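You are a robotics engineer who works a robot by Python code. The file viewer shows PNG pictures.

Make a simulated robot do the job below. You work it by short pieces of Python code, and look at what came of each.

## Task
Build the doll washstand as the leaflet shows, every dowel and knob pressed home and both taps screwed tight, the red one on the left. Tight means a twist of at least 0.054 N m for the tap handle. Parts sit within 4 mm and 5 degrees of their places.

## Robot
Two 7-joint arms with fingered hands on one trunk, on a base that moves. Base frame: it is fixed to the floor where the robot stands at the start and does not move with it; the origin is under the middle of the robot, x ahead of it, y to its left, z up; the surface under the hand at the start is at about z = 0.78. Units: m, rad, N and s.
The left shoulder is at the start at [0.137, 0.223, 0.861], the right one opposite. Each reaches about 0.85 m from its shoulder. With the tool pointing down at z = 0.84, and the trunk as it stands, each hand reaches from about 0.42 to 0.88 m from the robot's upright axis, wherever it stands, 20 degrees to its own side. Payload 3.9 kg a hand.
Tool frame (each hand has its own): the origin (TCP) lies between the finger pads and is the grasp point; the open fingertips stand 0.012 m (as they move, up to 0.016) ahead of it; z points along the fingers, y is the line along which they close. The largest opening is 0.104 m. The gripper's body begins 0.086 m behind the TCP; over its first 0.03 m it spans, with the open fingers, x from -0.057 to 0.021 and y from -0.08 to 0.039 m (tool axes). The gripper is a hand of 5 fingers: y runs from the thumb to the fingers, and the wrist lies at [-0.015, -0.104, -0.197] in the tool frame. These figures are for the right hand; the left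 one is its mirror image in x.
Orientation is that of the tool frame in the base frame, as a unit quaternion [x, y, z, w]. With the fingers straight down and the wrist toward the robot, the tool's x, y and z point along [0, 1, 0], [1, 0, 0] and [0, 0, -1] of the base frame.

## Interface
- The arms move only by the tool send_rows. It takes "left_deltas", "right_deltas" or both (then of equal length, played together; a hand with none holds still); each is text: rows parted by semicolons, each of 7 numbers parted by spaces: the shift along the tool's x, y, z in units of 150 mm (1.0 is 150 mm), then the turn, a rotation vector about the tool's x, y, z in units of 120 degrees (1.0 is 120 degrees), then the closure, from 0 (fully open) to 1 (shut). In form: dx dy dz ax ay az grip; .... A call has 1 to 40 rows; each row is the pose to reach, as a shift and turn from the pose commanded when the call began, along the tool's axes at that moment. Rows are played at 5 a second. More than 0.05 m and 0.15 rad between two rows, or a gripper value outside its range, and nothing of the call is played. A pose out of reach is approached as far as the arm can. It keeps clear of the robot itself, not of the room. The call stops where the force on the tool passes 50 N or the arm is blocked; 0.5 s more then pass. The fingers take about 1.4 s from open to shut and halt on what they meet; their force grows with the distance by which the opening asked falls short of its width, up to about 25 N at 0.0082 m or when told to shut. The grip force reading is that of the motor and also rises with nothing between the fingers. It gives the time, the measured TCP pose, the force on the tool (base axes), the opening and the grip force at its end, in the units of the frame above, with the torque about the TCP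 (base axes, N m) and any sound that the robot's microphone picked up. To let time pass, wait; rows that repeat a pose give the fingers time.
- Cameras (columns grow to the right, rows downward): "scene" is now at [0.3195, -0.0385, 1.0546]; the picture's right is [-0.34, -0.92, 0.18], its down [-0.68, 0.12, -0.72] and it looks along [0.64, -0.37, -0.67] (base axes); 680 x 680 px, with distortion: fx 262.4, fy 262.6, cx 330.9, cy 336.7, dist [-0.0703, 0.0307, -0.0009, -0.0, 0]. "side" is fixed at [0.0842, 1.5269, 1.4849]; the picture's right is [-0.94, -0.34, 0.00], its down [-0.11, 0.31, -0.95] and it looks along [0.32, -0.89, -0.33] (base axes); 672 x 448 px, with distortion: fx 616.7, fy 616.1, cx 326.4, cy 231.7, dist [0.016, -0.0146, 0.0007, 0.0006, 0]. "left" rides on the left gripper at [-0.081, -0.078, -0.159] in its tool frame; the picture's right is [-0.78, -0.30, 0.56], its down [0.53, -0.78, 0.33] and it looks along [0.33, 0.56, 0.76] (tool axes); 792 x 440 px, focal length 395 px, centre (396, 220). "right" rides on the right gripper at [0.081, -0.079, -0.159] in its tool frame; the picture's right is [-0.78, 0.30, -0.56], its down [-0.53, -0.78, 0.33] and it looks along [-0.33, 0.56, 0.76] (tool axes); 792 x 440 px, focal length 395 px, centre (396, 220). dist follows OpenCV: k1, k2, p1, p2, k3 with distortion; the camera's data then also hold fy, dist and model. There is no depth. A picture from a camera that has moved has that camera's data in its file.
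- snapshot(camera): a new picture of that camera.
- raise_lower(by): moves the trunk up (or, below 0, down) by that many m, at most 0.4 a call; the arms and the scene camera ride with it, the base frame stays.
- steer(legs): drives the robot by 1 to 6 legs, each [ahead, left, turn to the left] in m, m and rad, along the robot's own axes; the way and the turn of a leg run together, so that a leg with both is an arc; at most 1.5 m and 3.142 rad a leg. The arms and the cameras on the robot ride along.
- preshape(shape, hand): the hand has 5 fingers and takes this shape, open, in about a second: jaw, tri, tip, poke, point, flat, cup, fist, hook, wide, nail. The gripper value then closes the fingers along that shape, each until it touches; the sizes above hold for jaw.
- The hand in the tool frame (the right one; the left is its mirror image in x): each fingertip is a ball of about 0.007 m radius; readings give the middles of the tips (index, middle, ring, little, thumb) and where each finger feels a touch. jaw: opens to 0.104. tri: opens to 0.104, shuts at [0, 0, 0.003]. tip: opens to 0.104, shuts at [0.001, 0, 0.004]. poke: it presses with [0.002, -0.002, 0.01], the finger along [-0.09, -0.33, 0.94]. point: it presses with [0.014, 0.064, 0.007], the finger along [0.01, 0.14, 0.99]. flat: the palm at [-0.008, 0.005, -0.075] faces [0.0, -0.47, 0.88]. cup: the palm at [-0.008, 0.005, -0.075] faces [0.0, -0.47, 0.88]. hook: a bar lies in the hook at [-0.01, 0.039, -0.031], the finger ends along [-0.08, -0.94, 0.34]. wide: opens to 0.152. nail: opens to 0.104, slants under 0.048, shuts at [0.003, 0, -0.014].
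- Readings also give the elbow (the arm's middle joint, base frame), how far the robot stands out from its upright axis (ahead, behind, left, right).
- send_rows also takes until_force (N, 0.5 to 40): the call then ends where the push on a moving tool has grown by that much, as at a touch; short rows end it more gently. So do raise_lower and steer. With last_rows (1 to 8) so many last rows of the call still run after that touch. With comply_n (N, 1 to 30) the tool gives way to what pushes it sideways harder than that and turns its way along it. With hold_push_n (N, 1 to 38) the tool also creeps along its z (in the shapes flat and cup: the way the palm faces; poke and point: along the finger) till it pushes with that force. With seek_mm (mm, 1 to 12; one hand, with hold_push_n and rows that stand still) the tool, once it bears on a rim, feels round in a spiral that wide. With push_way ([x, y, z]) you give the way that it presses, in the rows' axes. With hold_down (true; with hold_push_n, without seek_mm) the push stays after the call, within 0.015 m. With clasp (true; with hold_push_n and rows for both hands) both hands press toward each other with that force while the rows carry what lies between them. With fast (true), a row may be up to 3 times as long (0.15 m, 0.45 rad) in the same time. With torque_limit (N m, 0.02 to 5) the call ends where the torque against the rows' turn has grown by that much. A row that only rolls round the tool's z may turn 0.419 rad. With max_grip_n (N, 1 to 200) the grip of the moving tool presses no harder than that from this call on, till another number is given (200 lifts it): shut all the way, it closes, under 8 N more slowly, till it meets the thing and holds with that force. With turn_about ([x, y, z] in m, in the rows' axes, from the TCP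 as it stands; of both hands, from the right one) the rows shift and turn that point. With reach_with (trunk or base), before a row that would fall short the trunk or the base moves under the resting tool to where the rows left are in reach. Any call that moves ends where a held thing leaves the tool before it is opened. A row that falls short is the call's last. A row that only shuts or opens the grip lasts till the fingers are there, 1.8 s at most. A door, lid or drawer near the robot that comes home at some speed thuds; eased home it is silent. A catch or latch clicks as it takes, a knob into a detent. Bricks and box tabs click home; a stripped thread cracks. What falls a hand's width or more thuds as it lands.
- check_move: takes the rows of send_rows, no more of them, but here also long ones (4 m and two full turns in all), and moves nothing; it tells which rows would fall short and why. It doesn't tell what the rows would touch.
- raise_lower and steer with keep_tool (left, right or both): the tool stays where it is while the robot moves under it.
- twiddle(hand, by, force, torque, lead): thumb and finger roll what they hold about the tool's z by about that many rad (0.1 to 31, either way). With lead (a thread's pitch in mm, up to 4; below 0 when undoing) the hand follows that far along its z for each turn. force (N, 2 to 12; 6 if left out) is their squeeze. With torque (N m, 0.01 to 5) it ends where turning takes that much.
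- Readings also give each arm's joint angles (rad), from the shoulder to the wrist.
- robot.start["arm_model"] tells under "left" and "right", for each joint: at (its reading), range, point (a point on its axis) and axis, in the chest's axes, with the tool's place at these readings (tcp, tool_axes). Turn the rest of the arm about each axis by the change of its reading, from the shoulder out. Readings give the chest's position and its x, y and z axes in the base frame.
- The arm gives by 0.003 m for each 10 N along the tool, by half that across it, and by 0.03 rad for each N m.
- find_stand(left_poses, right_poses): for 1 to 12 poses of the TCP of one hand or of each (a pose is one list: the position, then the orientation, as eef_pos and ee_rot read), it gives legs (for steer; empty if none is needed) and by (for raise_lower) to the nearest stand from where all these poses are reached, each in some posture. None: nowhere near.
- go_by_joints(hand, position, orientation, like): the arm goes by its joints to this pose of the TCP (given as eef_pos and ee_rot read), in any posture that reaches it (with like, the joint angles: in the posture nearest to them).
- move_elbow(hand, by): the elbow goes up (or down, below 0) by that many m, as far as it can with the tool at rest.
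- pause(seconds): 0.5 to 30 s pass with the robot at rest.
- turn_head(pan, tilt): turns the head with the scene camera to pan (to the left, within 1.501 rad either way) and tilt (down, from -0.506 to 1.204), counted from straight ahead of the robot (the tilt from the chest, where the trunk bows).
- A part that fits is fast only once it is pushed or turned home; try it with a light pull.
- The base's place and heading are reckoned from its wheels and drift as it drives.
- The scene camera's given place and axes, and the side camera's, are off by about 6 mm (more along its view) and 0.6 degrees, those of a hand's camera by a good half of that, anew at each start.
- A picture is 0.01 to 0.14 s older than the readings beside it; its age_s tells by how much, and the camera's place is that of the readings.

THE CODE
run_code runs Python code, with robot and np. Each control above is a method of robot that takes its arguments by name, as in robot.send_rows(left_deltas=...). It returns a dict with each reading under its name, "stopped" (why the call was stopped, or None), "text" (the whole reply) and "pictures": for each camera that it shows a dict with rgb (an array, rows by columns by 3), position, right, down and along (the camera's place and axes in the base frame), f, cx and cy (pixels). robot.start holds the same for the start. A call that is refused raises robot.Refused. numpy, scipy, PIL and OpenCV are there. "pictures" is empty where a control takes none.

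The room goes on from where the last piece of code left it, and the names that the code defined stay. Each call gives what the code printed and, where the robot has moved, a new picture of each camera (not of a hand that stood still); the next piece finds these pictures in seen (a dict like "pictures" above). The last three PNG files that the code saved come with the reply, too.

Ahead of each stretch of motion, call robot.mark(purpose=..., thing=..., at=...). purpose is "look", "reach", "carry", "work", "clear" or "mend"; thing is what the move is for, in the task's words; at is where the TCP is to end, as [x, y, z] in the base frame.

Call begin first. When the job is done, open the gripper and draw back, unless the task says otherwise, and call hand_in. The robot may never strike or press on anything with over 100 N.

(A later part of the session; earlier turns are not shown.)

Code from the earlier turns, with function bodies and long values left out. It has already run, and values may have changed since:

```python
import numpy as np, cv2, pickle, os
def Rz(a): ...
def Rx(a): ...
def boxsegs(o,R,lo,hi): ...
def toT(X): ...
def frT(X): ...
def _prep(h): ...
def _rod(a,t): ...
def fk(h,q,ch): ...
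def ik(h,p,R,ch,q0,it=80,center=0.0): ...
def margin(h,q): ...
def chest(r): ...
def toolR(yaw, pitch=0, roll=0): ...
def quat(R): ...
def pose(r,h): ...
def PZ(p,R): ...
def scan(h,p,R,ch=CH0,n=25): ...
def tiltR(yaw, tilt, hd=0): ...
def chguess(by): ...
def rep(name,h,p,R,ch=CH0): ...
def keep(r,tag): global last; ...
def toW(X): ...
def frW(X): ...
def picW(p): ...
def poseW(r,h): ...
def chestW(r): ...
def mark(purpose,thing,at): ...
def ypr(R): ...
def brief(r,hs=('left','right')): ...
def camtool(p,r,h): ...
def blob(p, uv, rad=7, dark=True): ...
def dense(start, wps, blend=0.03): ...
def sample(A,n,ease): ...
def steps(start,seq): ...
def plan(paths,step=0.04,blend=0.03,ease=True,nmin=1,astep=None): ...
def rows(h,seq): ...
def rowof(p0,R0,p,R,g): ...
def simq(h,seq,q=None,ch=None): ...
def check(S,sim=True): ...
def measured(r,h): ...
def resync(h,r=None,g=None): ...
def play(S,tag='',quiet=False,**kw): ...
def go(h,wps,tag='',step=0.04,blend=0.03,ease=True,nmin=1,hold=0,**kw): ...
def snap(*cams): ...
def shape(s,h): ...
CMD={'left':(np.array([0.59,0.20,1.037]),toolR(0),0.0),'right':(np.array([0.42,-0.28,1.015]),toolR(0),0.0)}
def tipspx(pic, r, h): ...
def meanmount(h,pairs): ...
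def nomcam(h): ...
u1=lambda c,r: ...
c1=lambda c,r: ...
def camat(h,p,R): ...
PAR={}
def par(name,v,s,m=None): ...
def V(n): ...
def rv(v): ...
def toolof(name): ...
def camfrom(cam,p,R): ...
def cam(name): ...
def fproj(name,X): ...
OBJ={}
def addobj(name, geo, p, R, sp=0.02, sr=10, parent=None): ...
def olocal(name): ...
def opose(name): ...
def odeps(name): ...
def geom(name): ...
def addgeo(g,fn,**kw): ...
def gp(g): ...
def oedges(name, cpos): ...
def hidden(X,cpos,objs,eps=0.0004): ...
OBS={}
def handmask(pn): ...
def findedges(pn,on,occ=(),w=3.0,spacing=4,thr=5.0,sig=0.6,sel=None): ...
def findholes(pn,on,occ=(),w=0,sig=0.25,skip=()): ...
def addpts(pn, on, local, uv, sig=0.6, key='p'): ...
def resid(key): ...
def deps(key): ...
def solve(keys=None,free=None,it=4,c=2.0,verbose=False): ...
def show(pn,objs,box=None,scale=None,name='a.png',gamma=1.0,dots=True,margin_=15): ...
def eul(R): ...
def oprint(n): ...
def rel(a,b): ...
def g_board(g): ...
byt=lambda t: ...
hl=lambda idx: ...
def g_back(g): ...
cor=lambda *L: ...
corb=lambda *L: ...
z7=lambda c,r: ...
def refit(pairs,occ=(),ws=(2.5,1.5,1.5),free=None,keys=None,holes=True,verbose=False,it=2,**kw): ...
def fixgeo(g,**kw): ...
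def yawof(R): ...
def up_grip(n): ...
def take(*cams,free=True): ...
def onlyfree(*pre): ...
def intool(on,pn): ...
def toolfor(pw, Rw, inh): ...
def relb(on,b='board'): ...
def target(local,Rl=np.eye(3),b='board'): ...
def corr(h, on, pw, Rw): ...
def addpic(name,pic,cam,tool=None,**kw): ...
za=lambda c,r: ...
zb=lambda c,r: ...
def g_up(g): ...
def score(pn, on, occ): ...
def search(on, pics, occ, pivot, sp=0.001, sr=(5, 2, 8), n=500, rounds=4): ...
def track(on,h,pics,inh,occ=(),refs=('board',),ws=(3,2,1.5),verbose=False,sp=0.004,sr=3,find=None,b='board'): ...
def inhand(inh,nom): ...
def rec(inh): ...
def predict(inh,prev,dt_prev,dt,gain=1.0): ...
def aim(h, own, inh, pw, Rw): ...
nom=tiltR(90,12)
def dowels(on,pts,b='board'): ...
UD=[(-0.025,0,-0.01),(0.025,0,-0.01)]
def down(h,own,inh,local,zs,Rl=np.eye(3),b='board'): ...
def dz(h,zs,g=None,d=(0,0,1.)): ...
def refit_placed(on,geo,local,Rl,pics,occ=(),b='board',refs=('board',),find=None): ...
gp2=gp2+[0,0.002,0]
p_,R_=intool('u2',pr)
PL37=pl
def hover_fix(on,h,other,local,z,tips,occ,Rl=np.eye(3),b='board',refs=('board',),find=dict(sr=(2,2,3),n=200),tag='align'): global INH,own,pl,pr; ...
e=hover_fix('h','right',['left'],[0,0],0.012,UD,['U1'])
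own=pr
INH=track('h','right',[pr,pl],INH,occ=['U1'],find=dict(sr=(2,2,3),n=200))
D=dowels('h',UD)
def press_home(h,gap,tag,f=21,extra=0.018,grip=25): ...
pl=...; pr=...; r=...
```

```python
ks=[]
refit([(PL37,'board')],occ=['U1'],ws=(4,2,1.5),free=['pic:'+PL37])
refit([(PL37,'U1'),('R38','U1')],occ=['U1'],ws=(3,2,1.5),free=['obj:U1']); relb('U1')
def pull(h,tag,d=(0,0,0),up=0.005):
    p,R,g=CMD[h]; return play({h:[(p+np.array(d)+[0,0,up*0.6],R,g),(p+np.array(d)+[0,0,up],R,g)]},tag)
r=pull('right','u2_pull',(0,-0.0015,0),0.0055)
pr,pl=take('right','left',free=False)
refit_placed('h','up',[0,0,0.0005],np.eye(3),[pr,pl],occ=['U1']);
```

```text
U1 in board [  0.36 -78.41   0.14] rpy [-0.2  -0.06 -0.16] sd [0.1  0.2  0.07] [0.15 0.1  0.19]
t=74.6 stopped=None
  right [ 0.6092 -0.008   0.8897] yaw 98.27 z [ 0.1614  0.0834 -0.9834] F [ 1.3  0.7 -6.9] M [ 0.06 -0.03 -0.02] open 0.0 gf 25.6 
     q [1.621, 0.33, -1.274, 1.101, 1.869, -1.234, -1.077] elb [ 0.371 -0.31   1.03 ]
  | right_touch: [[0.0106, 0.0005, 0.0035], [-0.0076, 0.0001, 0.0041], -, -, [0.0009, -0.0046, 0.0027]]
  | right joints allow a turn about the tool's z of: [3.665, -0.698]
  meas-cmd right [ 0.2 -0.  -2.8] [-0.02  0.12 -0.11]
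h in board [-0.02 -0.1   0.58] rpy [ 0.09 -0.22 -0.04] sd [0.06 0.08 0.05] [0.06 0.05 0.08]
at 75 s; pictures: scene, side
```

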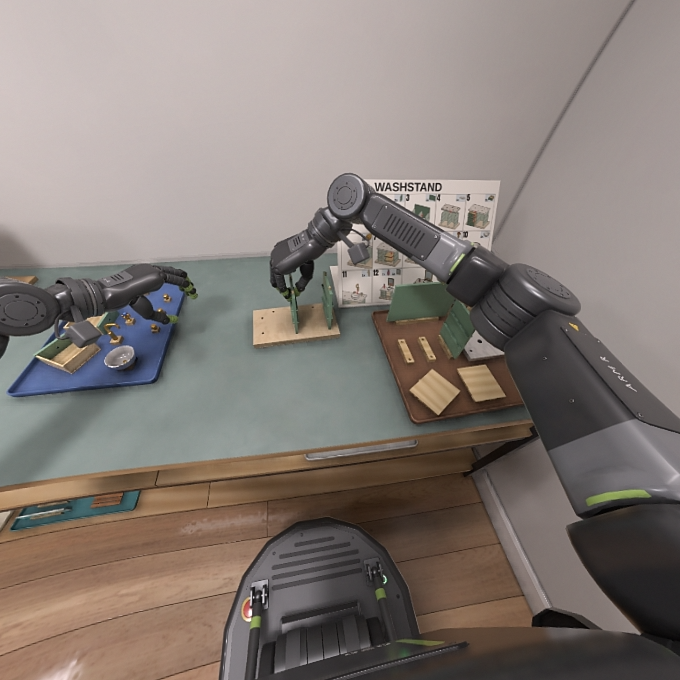

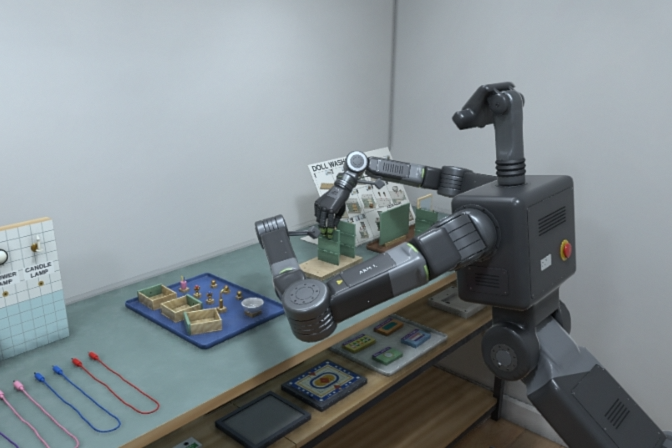

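```python
p,R,g=CMD['right']
gp3,gR3=up_grip('u3'); gp3=gp3+[0,0.0025,0]
mark('clear','second upright',p+[0,0,0.045])
r=play({'right':[(p+[0,0,-0.0045],R,1.0),(p+[0,0,-0.0045],R,0.72)]},'u2_open',quiet=True)
mark('reach','third upright',gp3)
S=plan({'right':[(p+[-0.002,0,0.048],R,0.70),(gp3+[0.01,0.03,0.058],gR3,0.70),(gp3+[0,0,0.04],gR3,0.70),(gp3,gR3,0.70)]},step=0.035,blend=0.012)
r=play(S,'u3_down')
pr,pl=take('right','left')
for k in [k for k in OBS if k[1] in ('h',)]: del OBS[k]
refit([(pr,'u3'),(pr,'bk')],occ=['u3','bk'],ws=(4,2,1.5),free=['pic:'+pr],verbose=True)
INH=intool('u3',pr); print(INH[0]+INH[1]@[0,0,0.09],inhand(INH,nom),V('pic:'+pr)[:3]*1000); PR_U3=pr; PL_U3=pl
addobj('U2','up',[0,0,0.0003],np.eye(3),0.001,1,parent='board')
if abs((INH[0]+INH[1]@[0,0,0.09])[1]+0.0025)<0.002:
    r=go('right',[(None,None,1.0)],'u3_grip',step=1,max_grip_n=5)
    if r['right_grasp_force']>3.5:
        tp,tR=toolfor(*target([0,0.078,0.018]),INH)
        mark('carry','third upright',tp)
        S=plan({'right':[(gp3+[0,0,0.022],None,None),(gp3+[0.004,0.02,0.03],None,None),(np.array([0.507,0.03,0.917]),tR,None),(np.array([0.545,0.066,0.913]),tR,None),(tp,tR,None)]},step=0.035,blend=0.012)
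        r=play(S,'u3_carry')
        pr,pl=take('right','left'); own=pr
        INH=track('h','right',[pr,pl],INH,occ=['U1','U2'],find=dict(sr=(5,4,8),n=500)); print(inhand(INH,nom)); print(dowels('h',UD))
        show(pr,['h','U1','U2','board'],name='a.png'); show(pl,['h','U1','U2','board'],name='b.png')
```

```text
t=80.8 stopped=None
  right [ 0.4935 -0.3539  0.8873] yaw 91.43 z [ 0.2082  0.0034 -0.9781] F [1.2 0.9 0.9] M [ 0.01 -0.04 -0.02] open 0.03 gf 0.0 
     q [1.491, 1.236, -1.162, 1.562, 2.058, -1.389, -1.365] elb [ 0.179 -0.528  1.033]
  | right joints allow a turn about the tool's z of: [3.665, -2.094]
  meas-cmd right [ 0.7 -0.6 -0.4] [-0.1  -0.02  0.51]
('R50', 'u3', 'e') 137 med 0.47 px, >1px: 8
('R50', 'bk', 'e') 33 med 0.11 px, >1px: 1
[-0.     -0.0008  0.004 ] [ 0.14  0.09 -0.43] [-0.1332 -1.582   0.7885]
t=82.3 stopped=None
  right [ 0.4932 -0.3539  0.8868] yaw 91.43 z [ 0.2082  0.0034 -0.9781] F [-1.2 -1.1  0.3] M [ 0.01  0.02 -0.03] open 0.0019 gf 5.0 
     q [1.491, 1.237, -1.162, 1.564, 2.058, -1.389, -1.365] elb [ 0.179 -0.528  1.033]
  | left_mean force: [-0.18, 0.05, -0.12]
  | right_mean force: [0.12, 0.09, 0.29]
  | right_touch: [[0.0091, -0.0007, 0.0043], [-0.009, 0.0001, 0.0037], -, -, [0.0, -0.0058, 0.0033]]
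  | right joints allow a turn about the tool's z of: [3.665, -2.094]
  meas-cmd right [ 0.3 -0.6 -0.9] [-0.1  -0.02  0.51]
t=87.0 stopped=None
  right [0.6074 0.0682 0.9053] yaw 93.04 z [ 0.2082  0.0064 -0.9781] F [-0.4 -0.6 -0.9] M [-0.01  0.01 -0.04] open 0.0 gf 4.9 
     q [1.674, 0.152, -1.297, 1.063, 1.696, -1.175, -0.84] elb [ 0.379 -0.256  1.046]
  | right_touch: [[0.0088, -0.0011, 0.0044], [-0.0081, -0.0005, 0.0047], -, -, [0.002, -0.0063, 0.0038]]
  | right joints allow a turn about the tool's z of: [2.967, -0.524]
  meas-cmd right [-0.1 -0.7  0.2] [-0.14  0.07  0.19]
R52 149 med 0.31 >1: 6; L53 273 med 0.26 >1: 6; 
h in board [ 3.53 71.68 17.92] rpy [-2.62 -1.52  1.39] sd [0.1  0.09 0.14] [0.09 0.09 0.08]
[-2.57 -1.43  1.22]
[[-21.18  70.63   7.27]
 [ 28.79  71.84   8.6 ]]
a.png box (73, 223, 486, 440) scale 3.148
b.png box (429, 0, 747, 256) scale 3.906
at 87 s; pictures: scene, right, side, a.png, b.png
```

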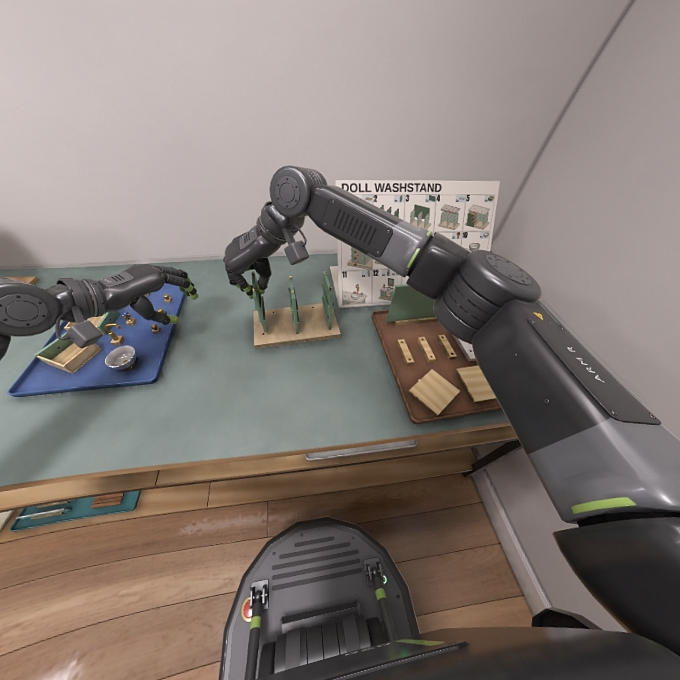

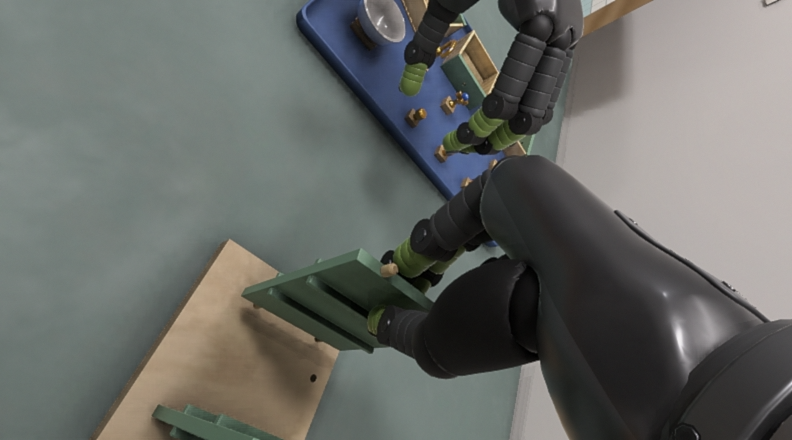

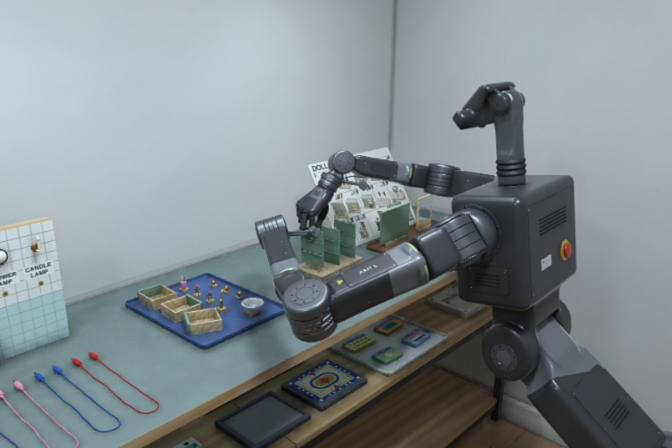

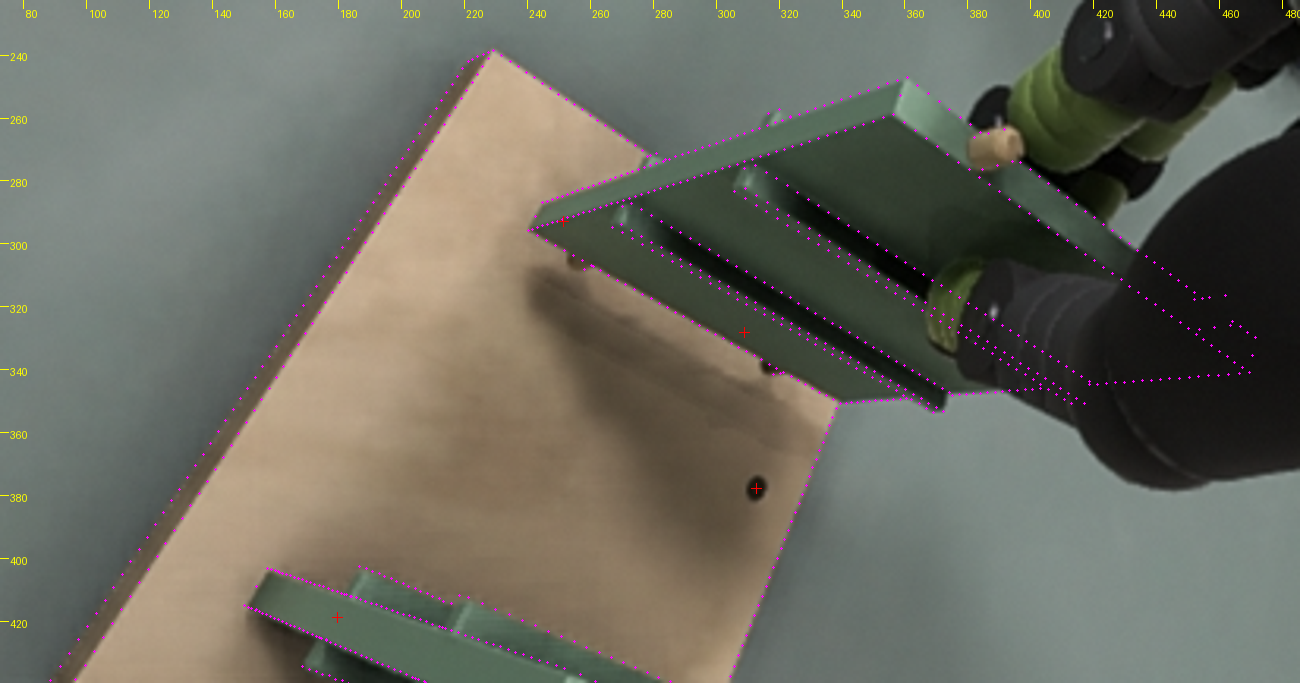

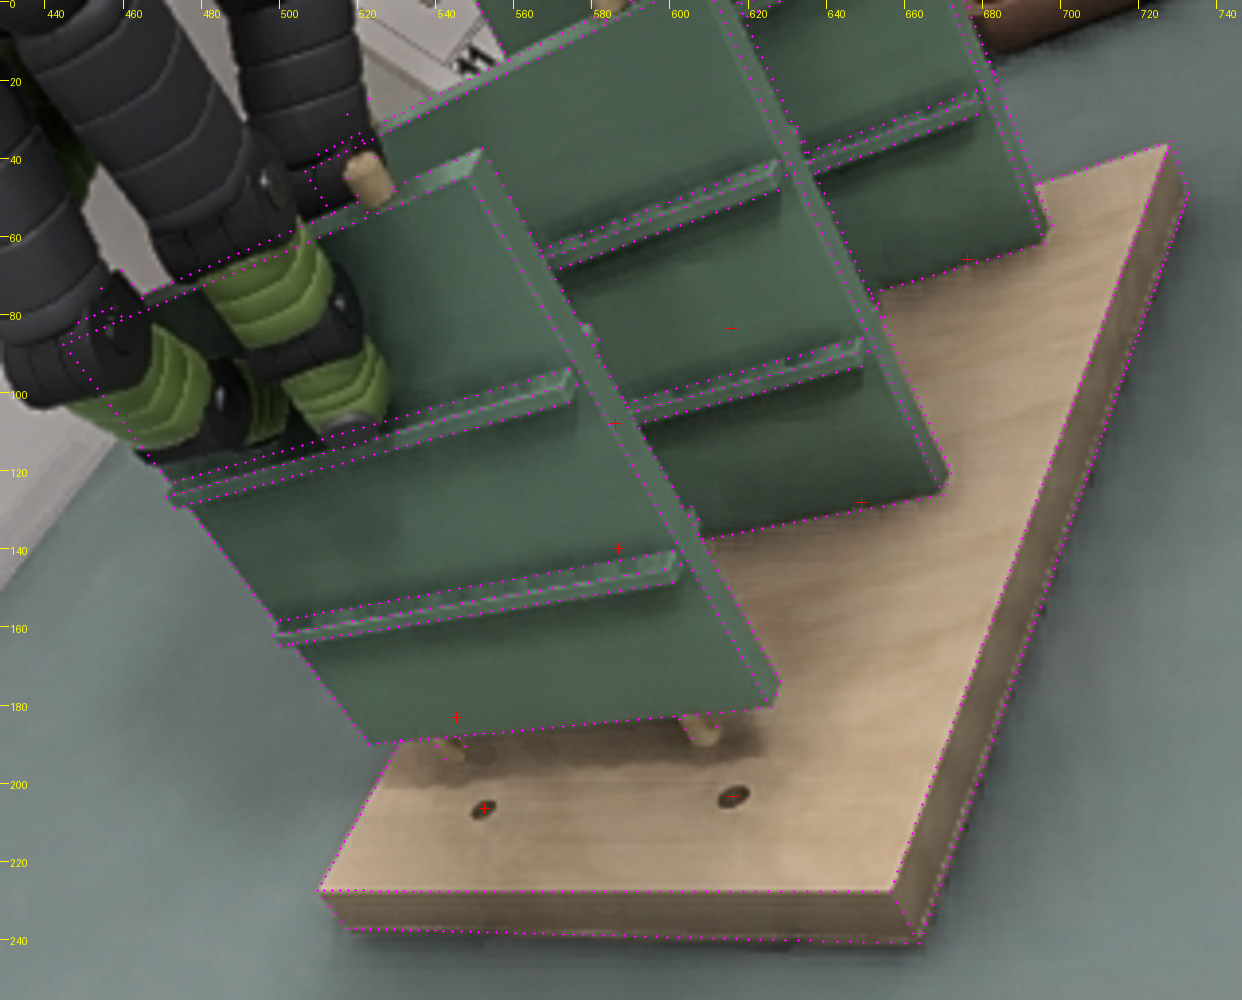

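```python
import copy
NB=[0]
def rebase(pics,refs,occ,sp=0.004,sr=2):
    NB[0]+=1; old='board_%d'%NB[0]; OBJ[old]=copy.deepcopy(OBJ['board']); PAR['obj:'+old]=copy.deepcopy(PAR['obj:board'])
    for k in list(OBS):
        if k[1]=='board':
            o=OBS.pop(k)
            if k[0] not in pics: OBS[(k[0],old,k[2])]=o
        elif OBJ.get(k[1],{}).get('parent')=='board': OBS.pop(k)
    p,R=opose('board'); addobj('board','board',[p[0],p[1],0.7931],Rz(yawof(R)),[sp,sp,0.0005],[0.03,0.03,sr])
    refit([(p_,r_) for p_ in pics for r_ in refs],occ=occ,ws=(4,2,1.5),free=['obj:board']+['pic:'+p_ for p_ in pics]); oprint('board')
rebase([pr,pl,PL_U3],['board'],['h','U1','U2'])
INH=track('h','right',[pr,pl],INH,occ=['U1','U2'])
mark('carry','third upright',CMD['right'][0]-[0,0,0.006])
e=hover_fix('h','right',['left'],[0,0.078],0.012,UD,['U1','U2'])
if e<2.0:
    mark('work','third upright',CMD['right'][0]-[0,0,0.012])
    r=play(down('right',own,INH,[0,0.078],[0.0115,0.0105,0.0085,0.0065,0.005]),'u3_in',until_force=3,quiet=True)
    pr,pl=take('right','left'); own=pr; INH=track('h','right',[pr,pl],INH,occ=['U1','U2'],find=dict(sr=(2,2,3),n=200)); D=dowels('h',UD); print(D)
    if D[:,2].max()<-1.5:
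        r=press_home('right',0.007,'u3_press')
        pr,pl=take('right','left',free=False)
        refit_placed('h','up',[0,0.078,0.0005],np.eye(3),[pr,pl],occ=['U1','U2']);
show(pl,['h','U1','U2','board'],box=(510,150,660,230),name='b.png')
```

```text
board [611.3 -11.  793. ] rpy [0.   0.   2.92] sd [0.52 0.48 0.36] [0.03 0.03 0.08]
R52 151 med 0.29 >1: 7; L53 269 med 0.26 >1: 6; 
h in board [ 3.58 71.69 17.9 ] rpy [-2.74 -1.49  1.26] sd [0.1  0.09 0.14] [0.09 0.09 0.08]
R54 144 med 0.34 >1: 9; L55 289 med 0.24 >1: 4; 
h in board [ 0.09 77.78 12.32] rpy [0.08 0.19 0.04] sd [0.09 0.09 0.14] [0.09 0.09 0.08]
t 87.7 None F [0.6, 0.7, -0.9] tip errors [[0.06, -0.22, 0.4], [0.06, -0.19, 0.24]]
R56 123 med 0.32 >1: 8; L57 271 med 0.26 >1: 6; 
h in board [-0.23 78.16  8.52] rpy [-0.39 -0.34 -0.15] sd [0.1  0.1  0.15] [0.09 0.09 0.09]
[[-25.17  78.16  -1.63]
 [ 24.83  78.03  -1.33]]
b.png box (510, 150, 660, 230) scale 8.667
at 89 s; pictures: scene, right, side, b.png
```

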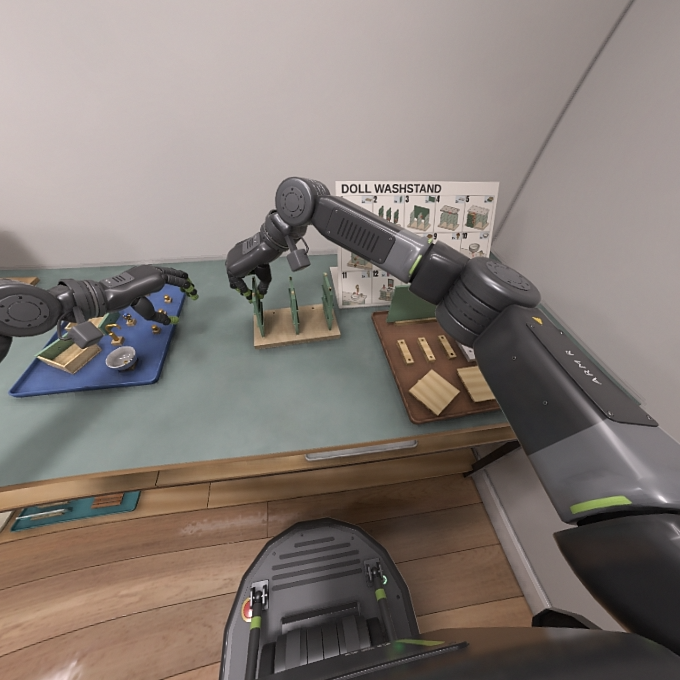

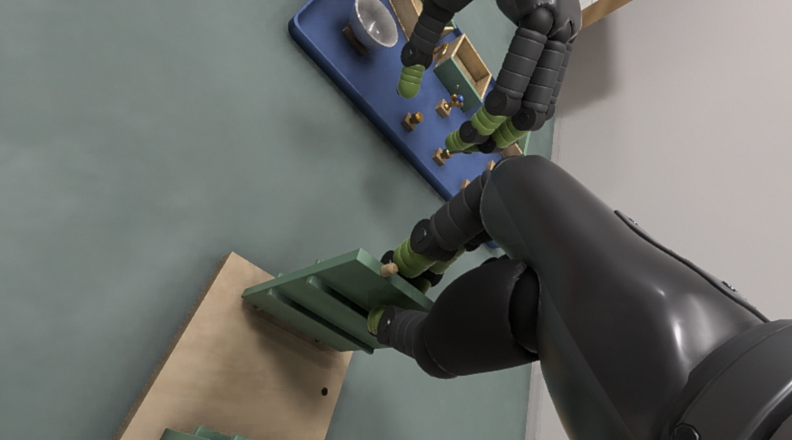

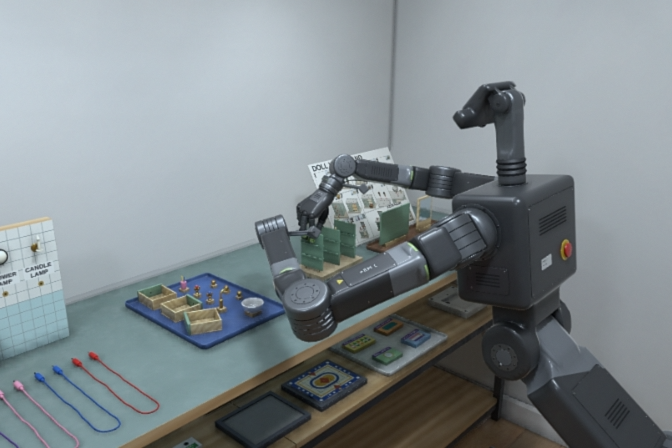

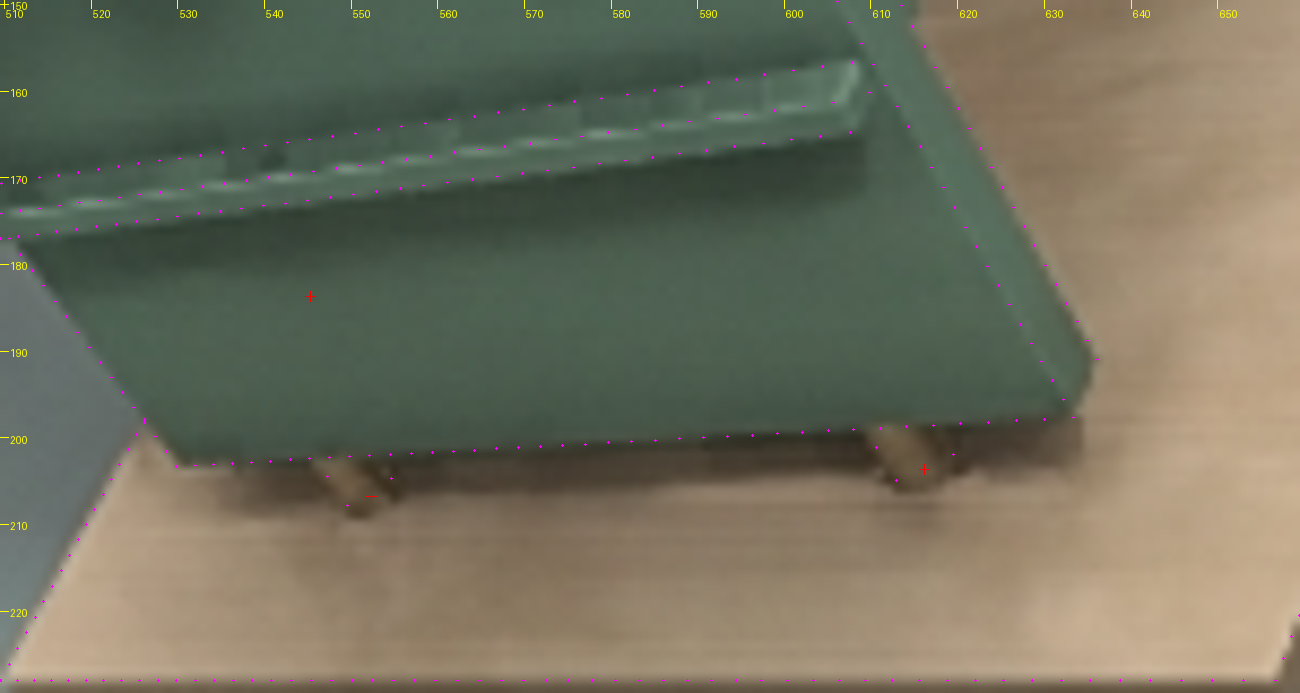

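```python
r=press_home('right',0.008,'u3_press',extra=0.02)
pr,pl=take('right','left',free=False)
p_,R_=refit_placed('h','up',[0,0.078,0.0005],np.eye(3),[pr,pl],occ=['U1','U2']);
if p_[2]<0.0008:
    r=pull('right','u3_pull',(0,np.radians(eul(R_)[0])*0.093*0.8,0),0.0035)
    pr,pl=take('right','left',free=False)
    refit_placed('h','up',[0,0.078,0.0005],np.eye(3),[pr,pl],occ=['U1','U2']);
show(pl,['h','U1','U2','board'],box=(510,150,660,230),name='b.png')
```

```text
t=91.9 stopped=stopped in row 11 (right hand): the force on the tool changed by as much as was asked; the commanded pose now lies on the row's line, as far along as the tool got
  right [0.6058 0.0722 0.8862] yaw 91.47 z [ 0.1824  0.0526 -0.9818] F [ 1.4 -0.5  2.5] M [ 0.08 -0.06 -0.01] open 0.0 gf 25.2 
     q [1.621, 0.169, -1.293, 1.082, 1.703, -1.119, -0.829] elb [ 0.38  -0.261  1.03 ]
  | right_touch: [[0.0104, -0.0006, 0.0033], [-0.0082, 0.0001, 0.004], -, -, [-0.0001, -0.007, 0.0028]]
  | right joints allow a turn about the tool's z of: [2.967, -0.524]
  | heard: snap
  | stopped in row 11 (right hand): the force on the tool changed by as much as was asked; the commanded pose now lies on the row's line, as far along as the tool got
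  meas-cmd right [0. 0. 0.] [0. 0. 0.]
h in board [-0.27 78.09  0.52] rpy [-0.27  0.07 -0.09] sd [0.07 0.05 0.05] [0.05 0.05 0.07]
t=92.5 stopped=None
  right [0.6053 0.0717 0.8877] yaw 92.00 z [ 0.1822  0.0434 -0.9823] F [ 2.2  0.3 -3.3] M [ 0.06 -0.03 -0.03] open 0.0 gf 25.2 
     q [1.625, 0.171, -1.293, 1.084, 1.705, -1.131, -0.833] elb [ 0.377 -0.266  1.036]
  | right_touch: [[0.0095, -0.0013, 0.0042], [-0.0076, 0.0003, 0.0043], -, -, [-0.0003, -0.0072, 0.0024]]
  | right joints allow a turn about the tool's z of: [2.967, -0.698]
  meas-cmd right [-0.4 -0.1 -2. ] [-0.64 -0.01  0.53]
h in board [-0.3  78.06  0.56] rpy [ 0.66 -0.09 -0.03] sd [0.07 0.06 0.05] [0.05 0.05 0.07]
b.png box (510, 150, 660, 230) scale 8.667
at 93 s; pictures: scene, right, side, b.png
```

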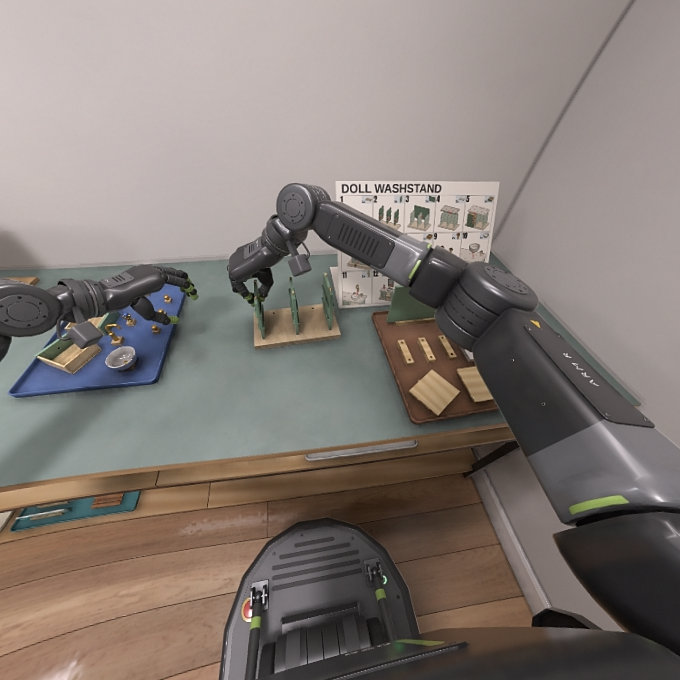

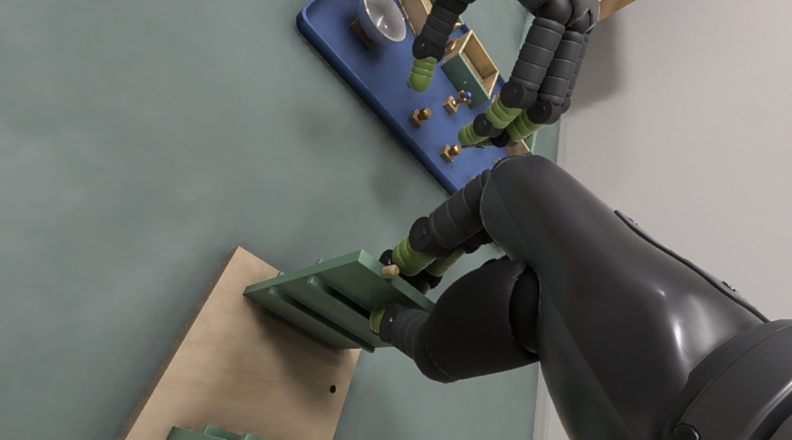

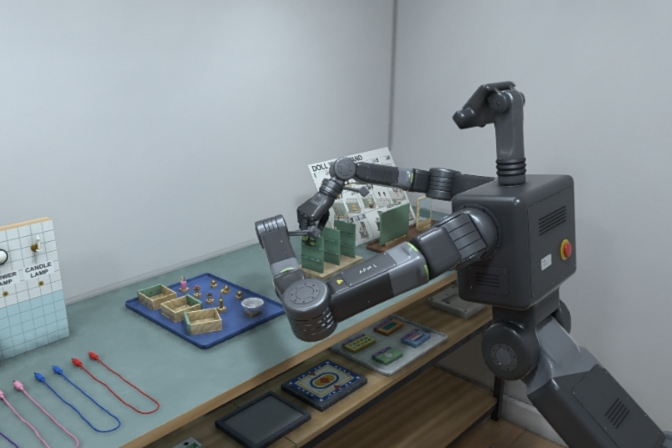

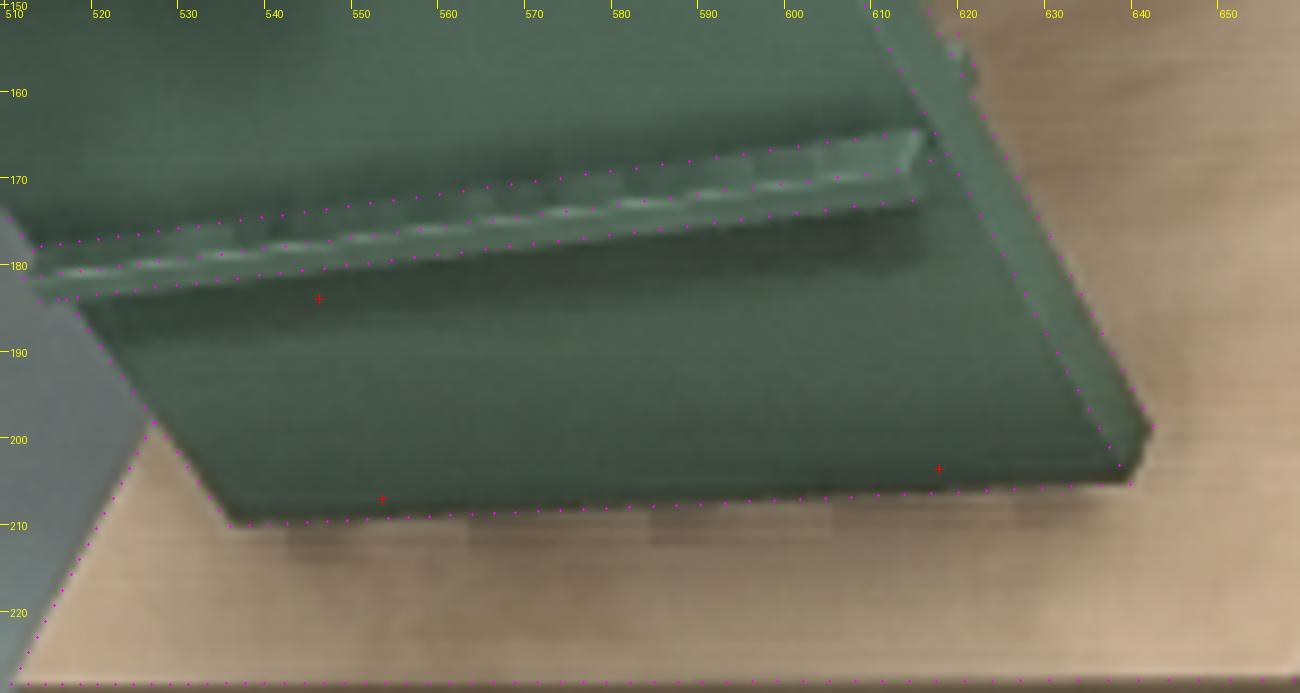

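```python
p,R,g=CMD['right']
pk,Rk=opose('bk'); yk=yawof(Rk); gpk=pk+Rz(yk)@np.array([0.0025,-0.018,0.0935]); gRk=toolR(yk)
mark('clear','third upright',p+[0,0,0.045])
r=play({'right':[(p+[0,0,-0.002],R,1.0),(p+[0,0,-0.002],R,0.72)]},'u3_open',quiet=True)
mark('reach','back panel',gpk)
S=plan({'right':[(p+[-0.002,0,0.05],R,0.70),(np.array([0.585,-0.05,0.96]),tiltR(70,9,0),0.7),(gpk+[0,0.02,0.065],gRk,0.70),(gpk+[0,0,0.04],gRk,0.70),(gpk,gRk,0.70)]},step=0.04,blend=0.015)
if check(S):
    r=play(S,'bk_down')
    pr,pl=take('right','left')
    for k in [k for k in OBS if k[1] in ('h',)]: del OBS[k]
    addobj('U3','up',[0,0.078,0.0003],np.eye(3),0.001,1,parent='board')
    refit([(pr,'bk')],occ=['bk'],ws=(4,2,1.5),free=['pic:'+pr],verbose=True)
    INH=intool('bk',pr); print(INH[0]+INH[1]@[0,0,0.09],eul(toolR(0)@INH[1]),V('pic:'+pr)[:3]*1000)
    rebase([pl],['board'],['U1','U2','U3'])
    refit([(pl,'U1'),(pl,'U2'),(pl,'U3')],occ=['U1','U2','U3'],ws=(3,2,1.5),free=['obj:U1','obj:U2','obj:U3'])
    for n in ('U1','U2','U3'): relb(n)
    show(pr,['bk'],name='a.png')
```

```text
right 19 rows; sim err 0.0002 margin 0.55 elbow zmin 1.04 q end [ 1.67  1.07 -1.42  1.67  1.19 -1.14  0.64] elb [ 0.23 -0.5   1.05]
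every row is in reach
t=98.7 stopped=None
  right [ 0.5928 -0.3346  0.8902] yaw 1.56 z [-0.0016 -0.0061 -1.    ] F [-0.2 -0.5 -0.2] M [-0.03  0.02 -0.02] open 0.0299 gf 0.0 
     q [1.656, 1.073, -1.382, 1.67, 1.187, -1.161, 0.616] elb [ 0.226 -0.503  1.051]
  | right joints allow a turn about the tool's z of: [2.618, -1.92]
  meas-cmd right [ 1.4 -1.2  2.8] [-0.35  0.1   0.48]
('R62', 'bk', 'e') 191 med 0.14 px, >1px: 0
[ 0.0212 -0.0044  0.0059] [ 0.12 -0.01 -0.54] [ 0.6839 -1.642   0.4871]
board [610.2 -11.  793. ] rpy [0.  0.  3.3] sd [0.93 0.82 0.44] [0.03 0.03 0.13]
U1 in board [  0.22 -78.08   0.45] rpy [-0.48 -0.13 -0.53] sd [0.34 0.73 0.49] [0.43 0.29 0.55]
U2 in board [-0.06  0.46  0.85] rpy [-0.1   0.13 -0.13] sd [0.2  0.31 0.21] [0.19 0.12 0.25]
U3 in board [-0.42 78.21  0.4 ] rpy [ 0.7   0.06 -0.28] sd [0.18 0.18 0.17] [0.1  0.08 0.1 ]
a.png box (152, 149, 516, 384) scale 3.571
at 99 s; pictures: scene, right, side, a.png
```

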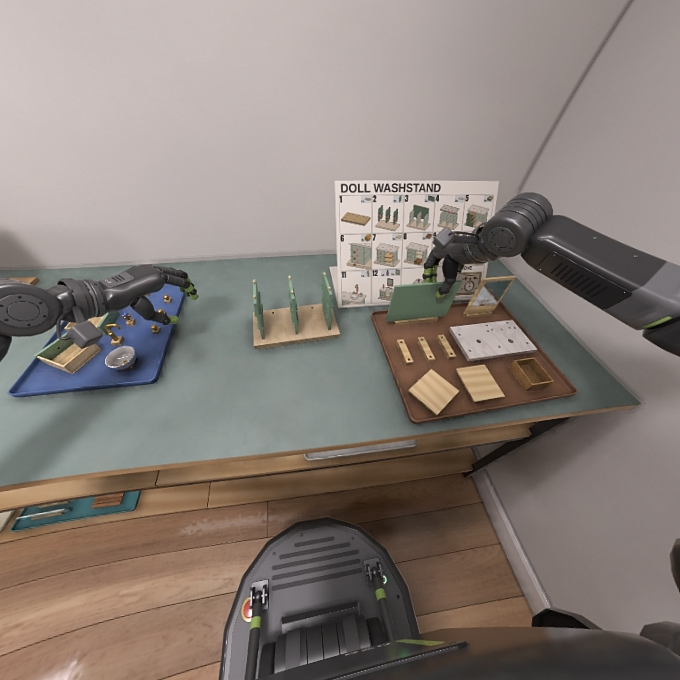

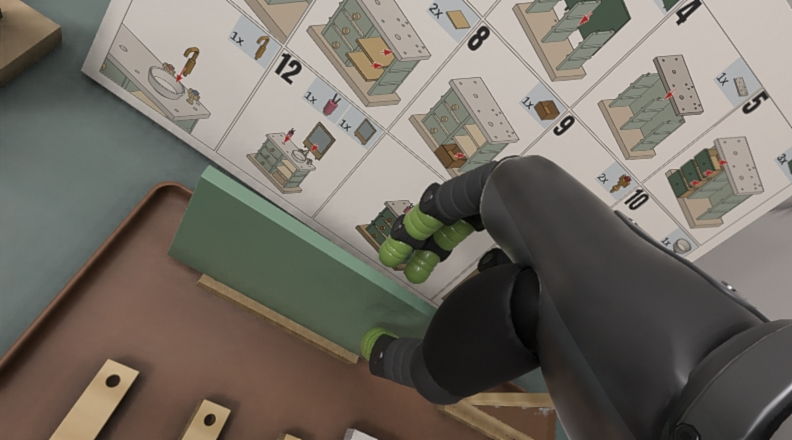

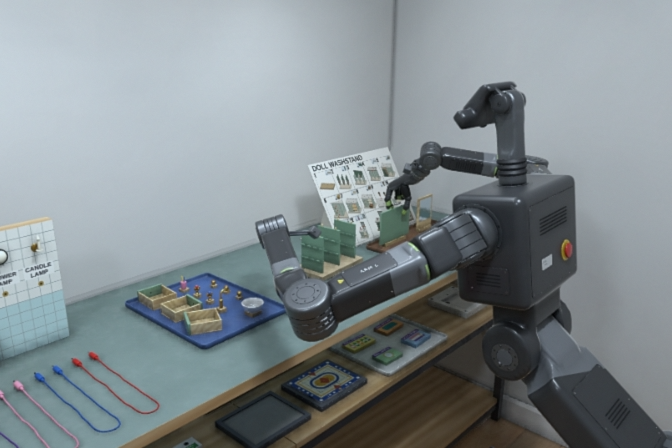

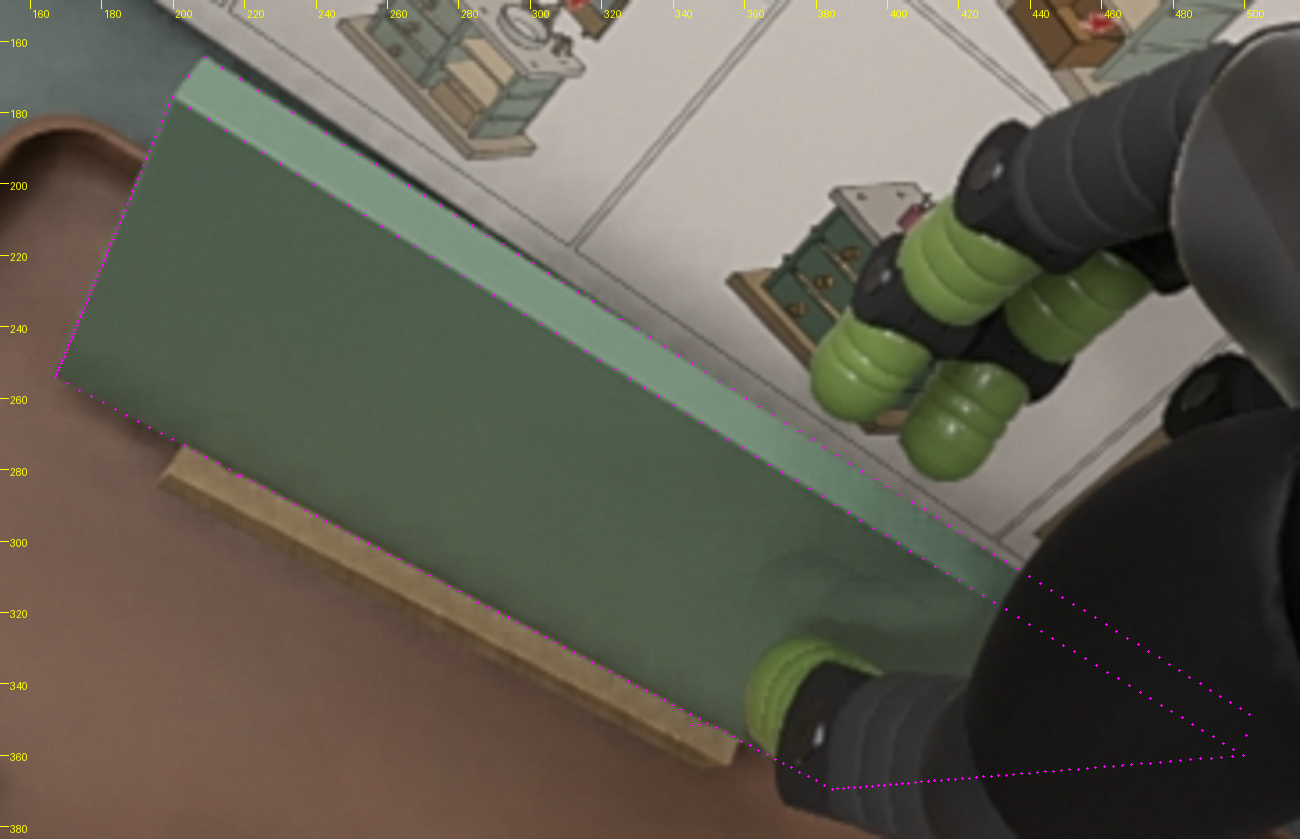

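```python
p,R,g=CMD['right']; d=R@np.array([0.004,-0.0018,0.002])
r=play({'right':[(p+d,R,0.8),(p+d,R,1.0)]},'bk_grip',max_grip_n=6)
INH=(INH[0]-np.array([0.004,-0.0018,0.002]),INH[1])
if r['right_grasp_force']>3.5:
    p=CMD['right'][0]
    tp,tR=toolfor(*target([0.052,0,0.135]),INH); print(tp)
    mark('carry','back panel',tp)
    S=plan({'right':[(p+[0,0,0.025],None,None),(p+[0.005,0.02,0.09],None,None),(np.array([0.62,-0.21,1.025]),tR,None),(tp,tR,None)]},step=0.03,blend=0.015)
    if check(S):
        r=play(S,'bk_carry')
        pr,pl=take('right','left'); own=pr
        addobj('h','back',[0,0,0],np.eye(3))
        UP=['U1','U2','U3']
        INH=track('h','right',[pr,pl],INH,occ=UP,find=dict(sr=(5,4,6),n=500)); print(eul(toolR(0)@INH[1]))
        show(pr,['h','board']+UP,name='a.png'); show(pl,['h','board']+UP,name='b.png')
```

```text
t=101.2 stopped=None
  right [ 0.5899 -0.3305  0.8879] yaw 1.56 z [-0.0005 -0.0044 -1.    ] F [0.2 0.1 0.3] M [ 0.05  0.01 -0.01] open 0.0007 gf 6.0 
     q [1.681, 1.075, -1.422, 1.686, 1.185, -1.147, 0.642] elb [ 0.224 -0.5    1.053]
  | right_touch: [[0.0085, -0.0003, 0.0033], [-0.0089, 0.0002, 0.0045], -, -, [0.0001, -0.006, 0.0031]]
  | right joints allow a turn about the tool's z of: [2.618, -1.92]
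  meas-cmd right [ 0.4 -1.1  2.5] [-0.25  0.03  0.48]
[ 0.6659 -0.025   1.022 ]
right 16 rows; sim err 0.0001 margin 0.57 elbow zmin 1.06 q end [ 1.95  0.18 -1.41  1.07  1.19 -1.41  0.82] elb [ 0.37 -0.26  1.13]
every row is in reach
t=105.4 stopped=None
  right [ 0.6653 -0.0252  1.0215] yaw 4.10 z [ 0.0014 -0.0127 -0.9999] F [-0.4  0.2 -0.3] M [ 0.01  0.   -0.02] open 0.0012 gf 6.6 
     q [1.953, 0.19, -1.41, 1.089, 1.189, -1.419, 0.824] elb [ 0.369 -0.267  1.133]
  | right_touch: [[0.0082, 0.0004, 0.0045], [-0.0091, 0.0011, 0.0038], -, -, [-0.0001, -0.0045, 0.0026]]
  | right joints allow a turn about the tool's z of: [1.047, -1.222]
  meas-cmd right [-0.5 -0.2 -0.5] [-0.61 -0.08  0.27]
R64 141 med 0.12 >1: 1; L65 76 med 0.20 >1: 7; 
h in board [ 48.14  -4.96 133.99] rpy [-2.39  2.64  3.93] sd [0.25 0.24 0.27] [0.11 0.13 0.11]
[-1.68  2.71  3.22]
a.png box (6, 164, 526, 440) scale 2.500
b.png box (359, 0, 747, 255) scale 3.351
at 105 s; pictures: scene, right, side, a.png, b.png
```

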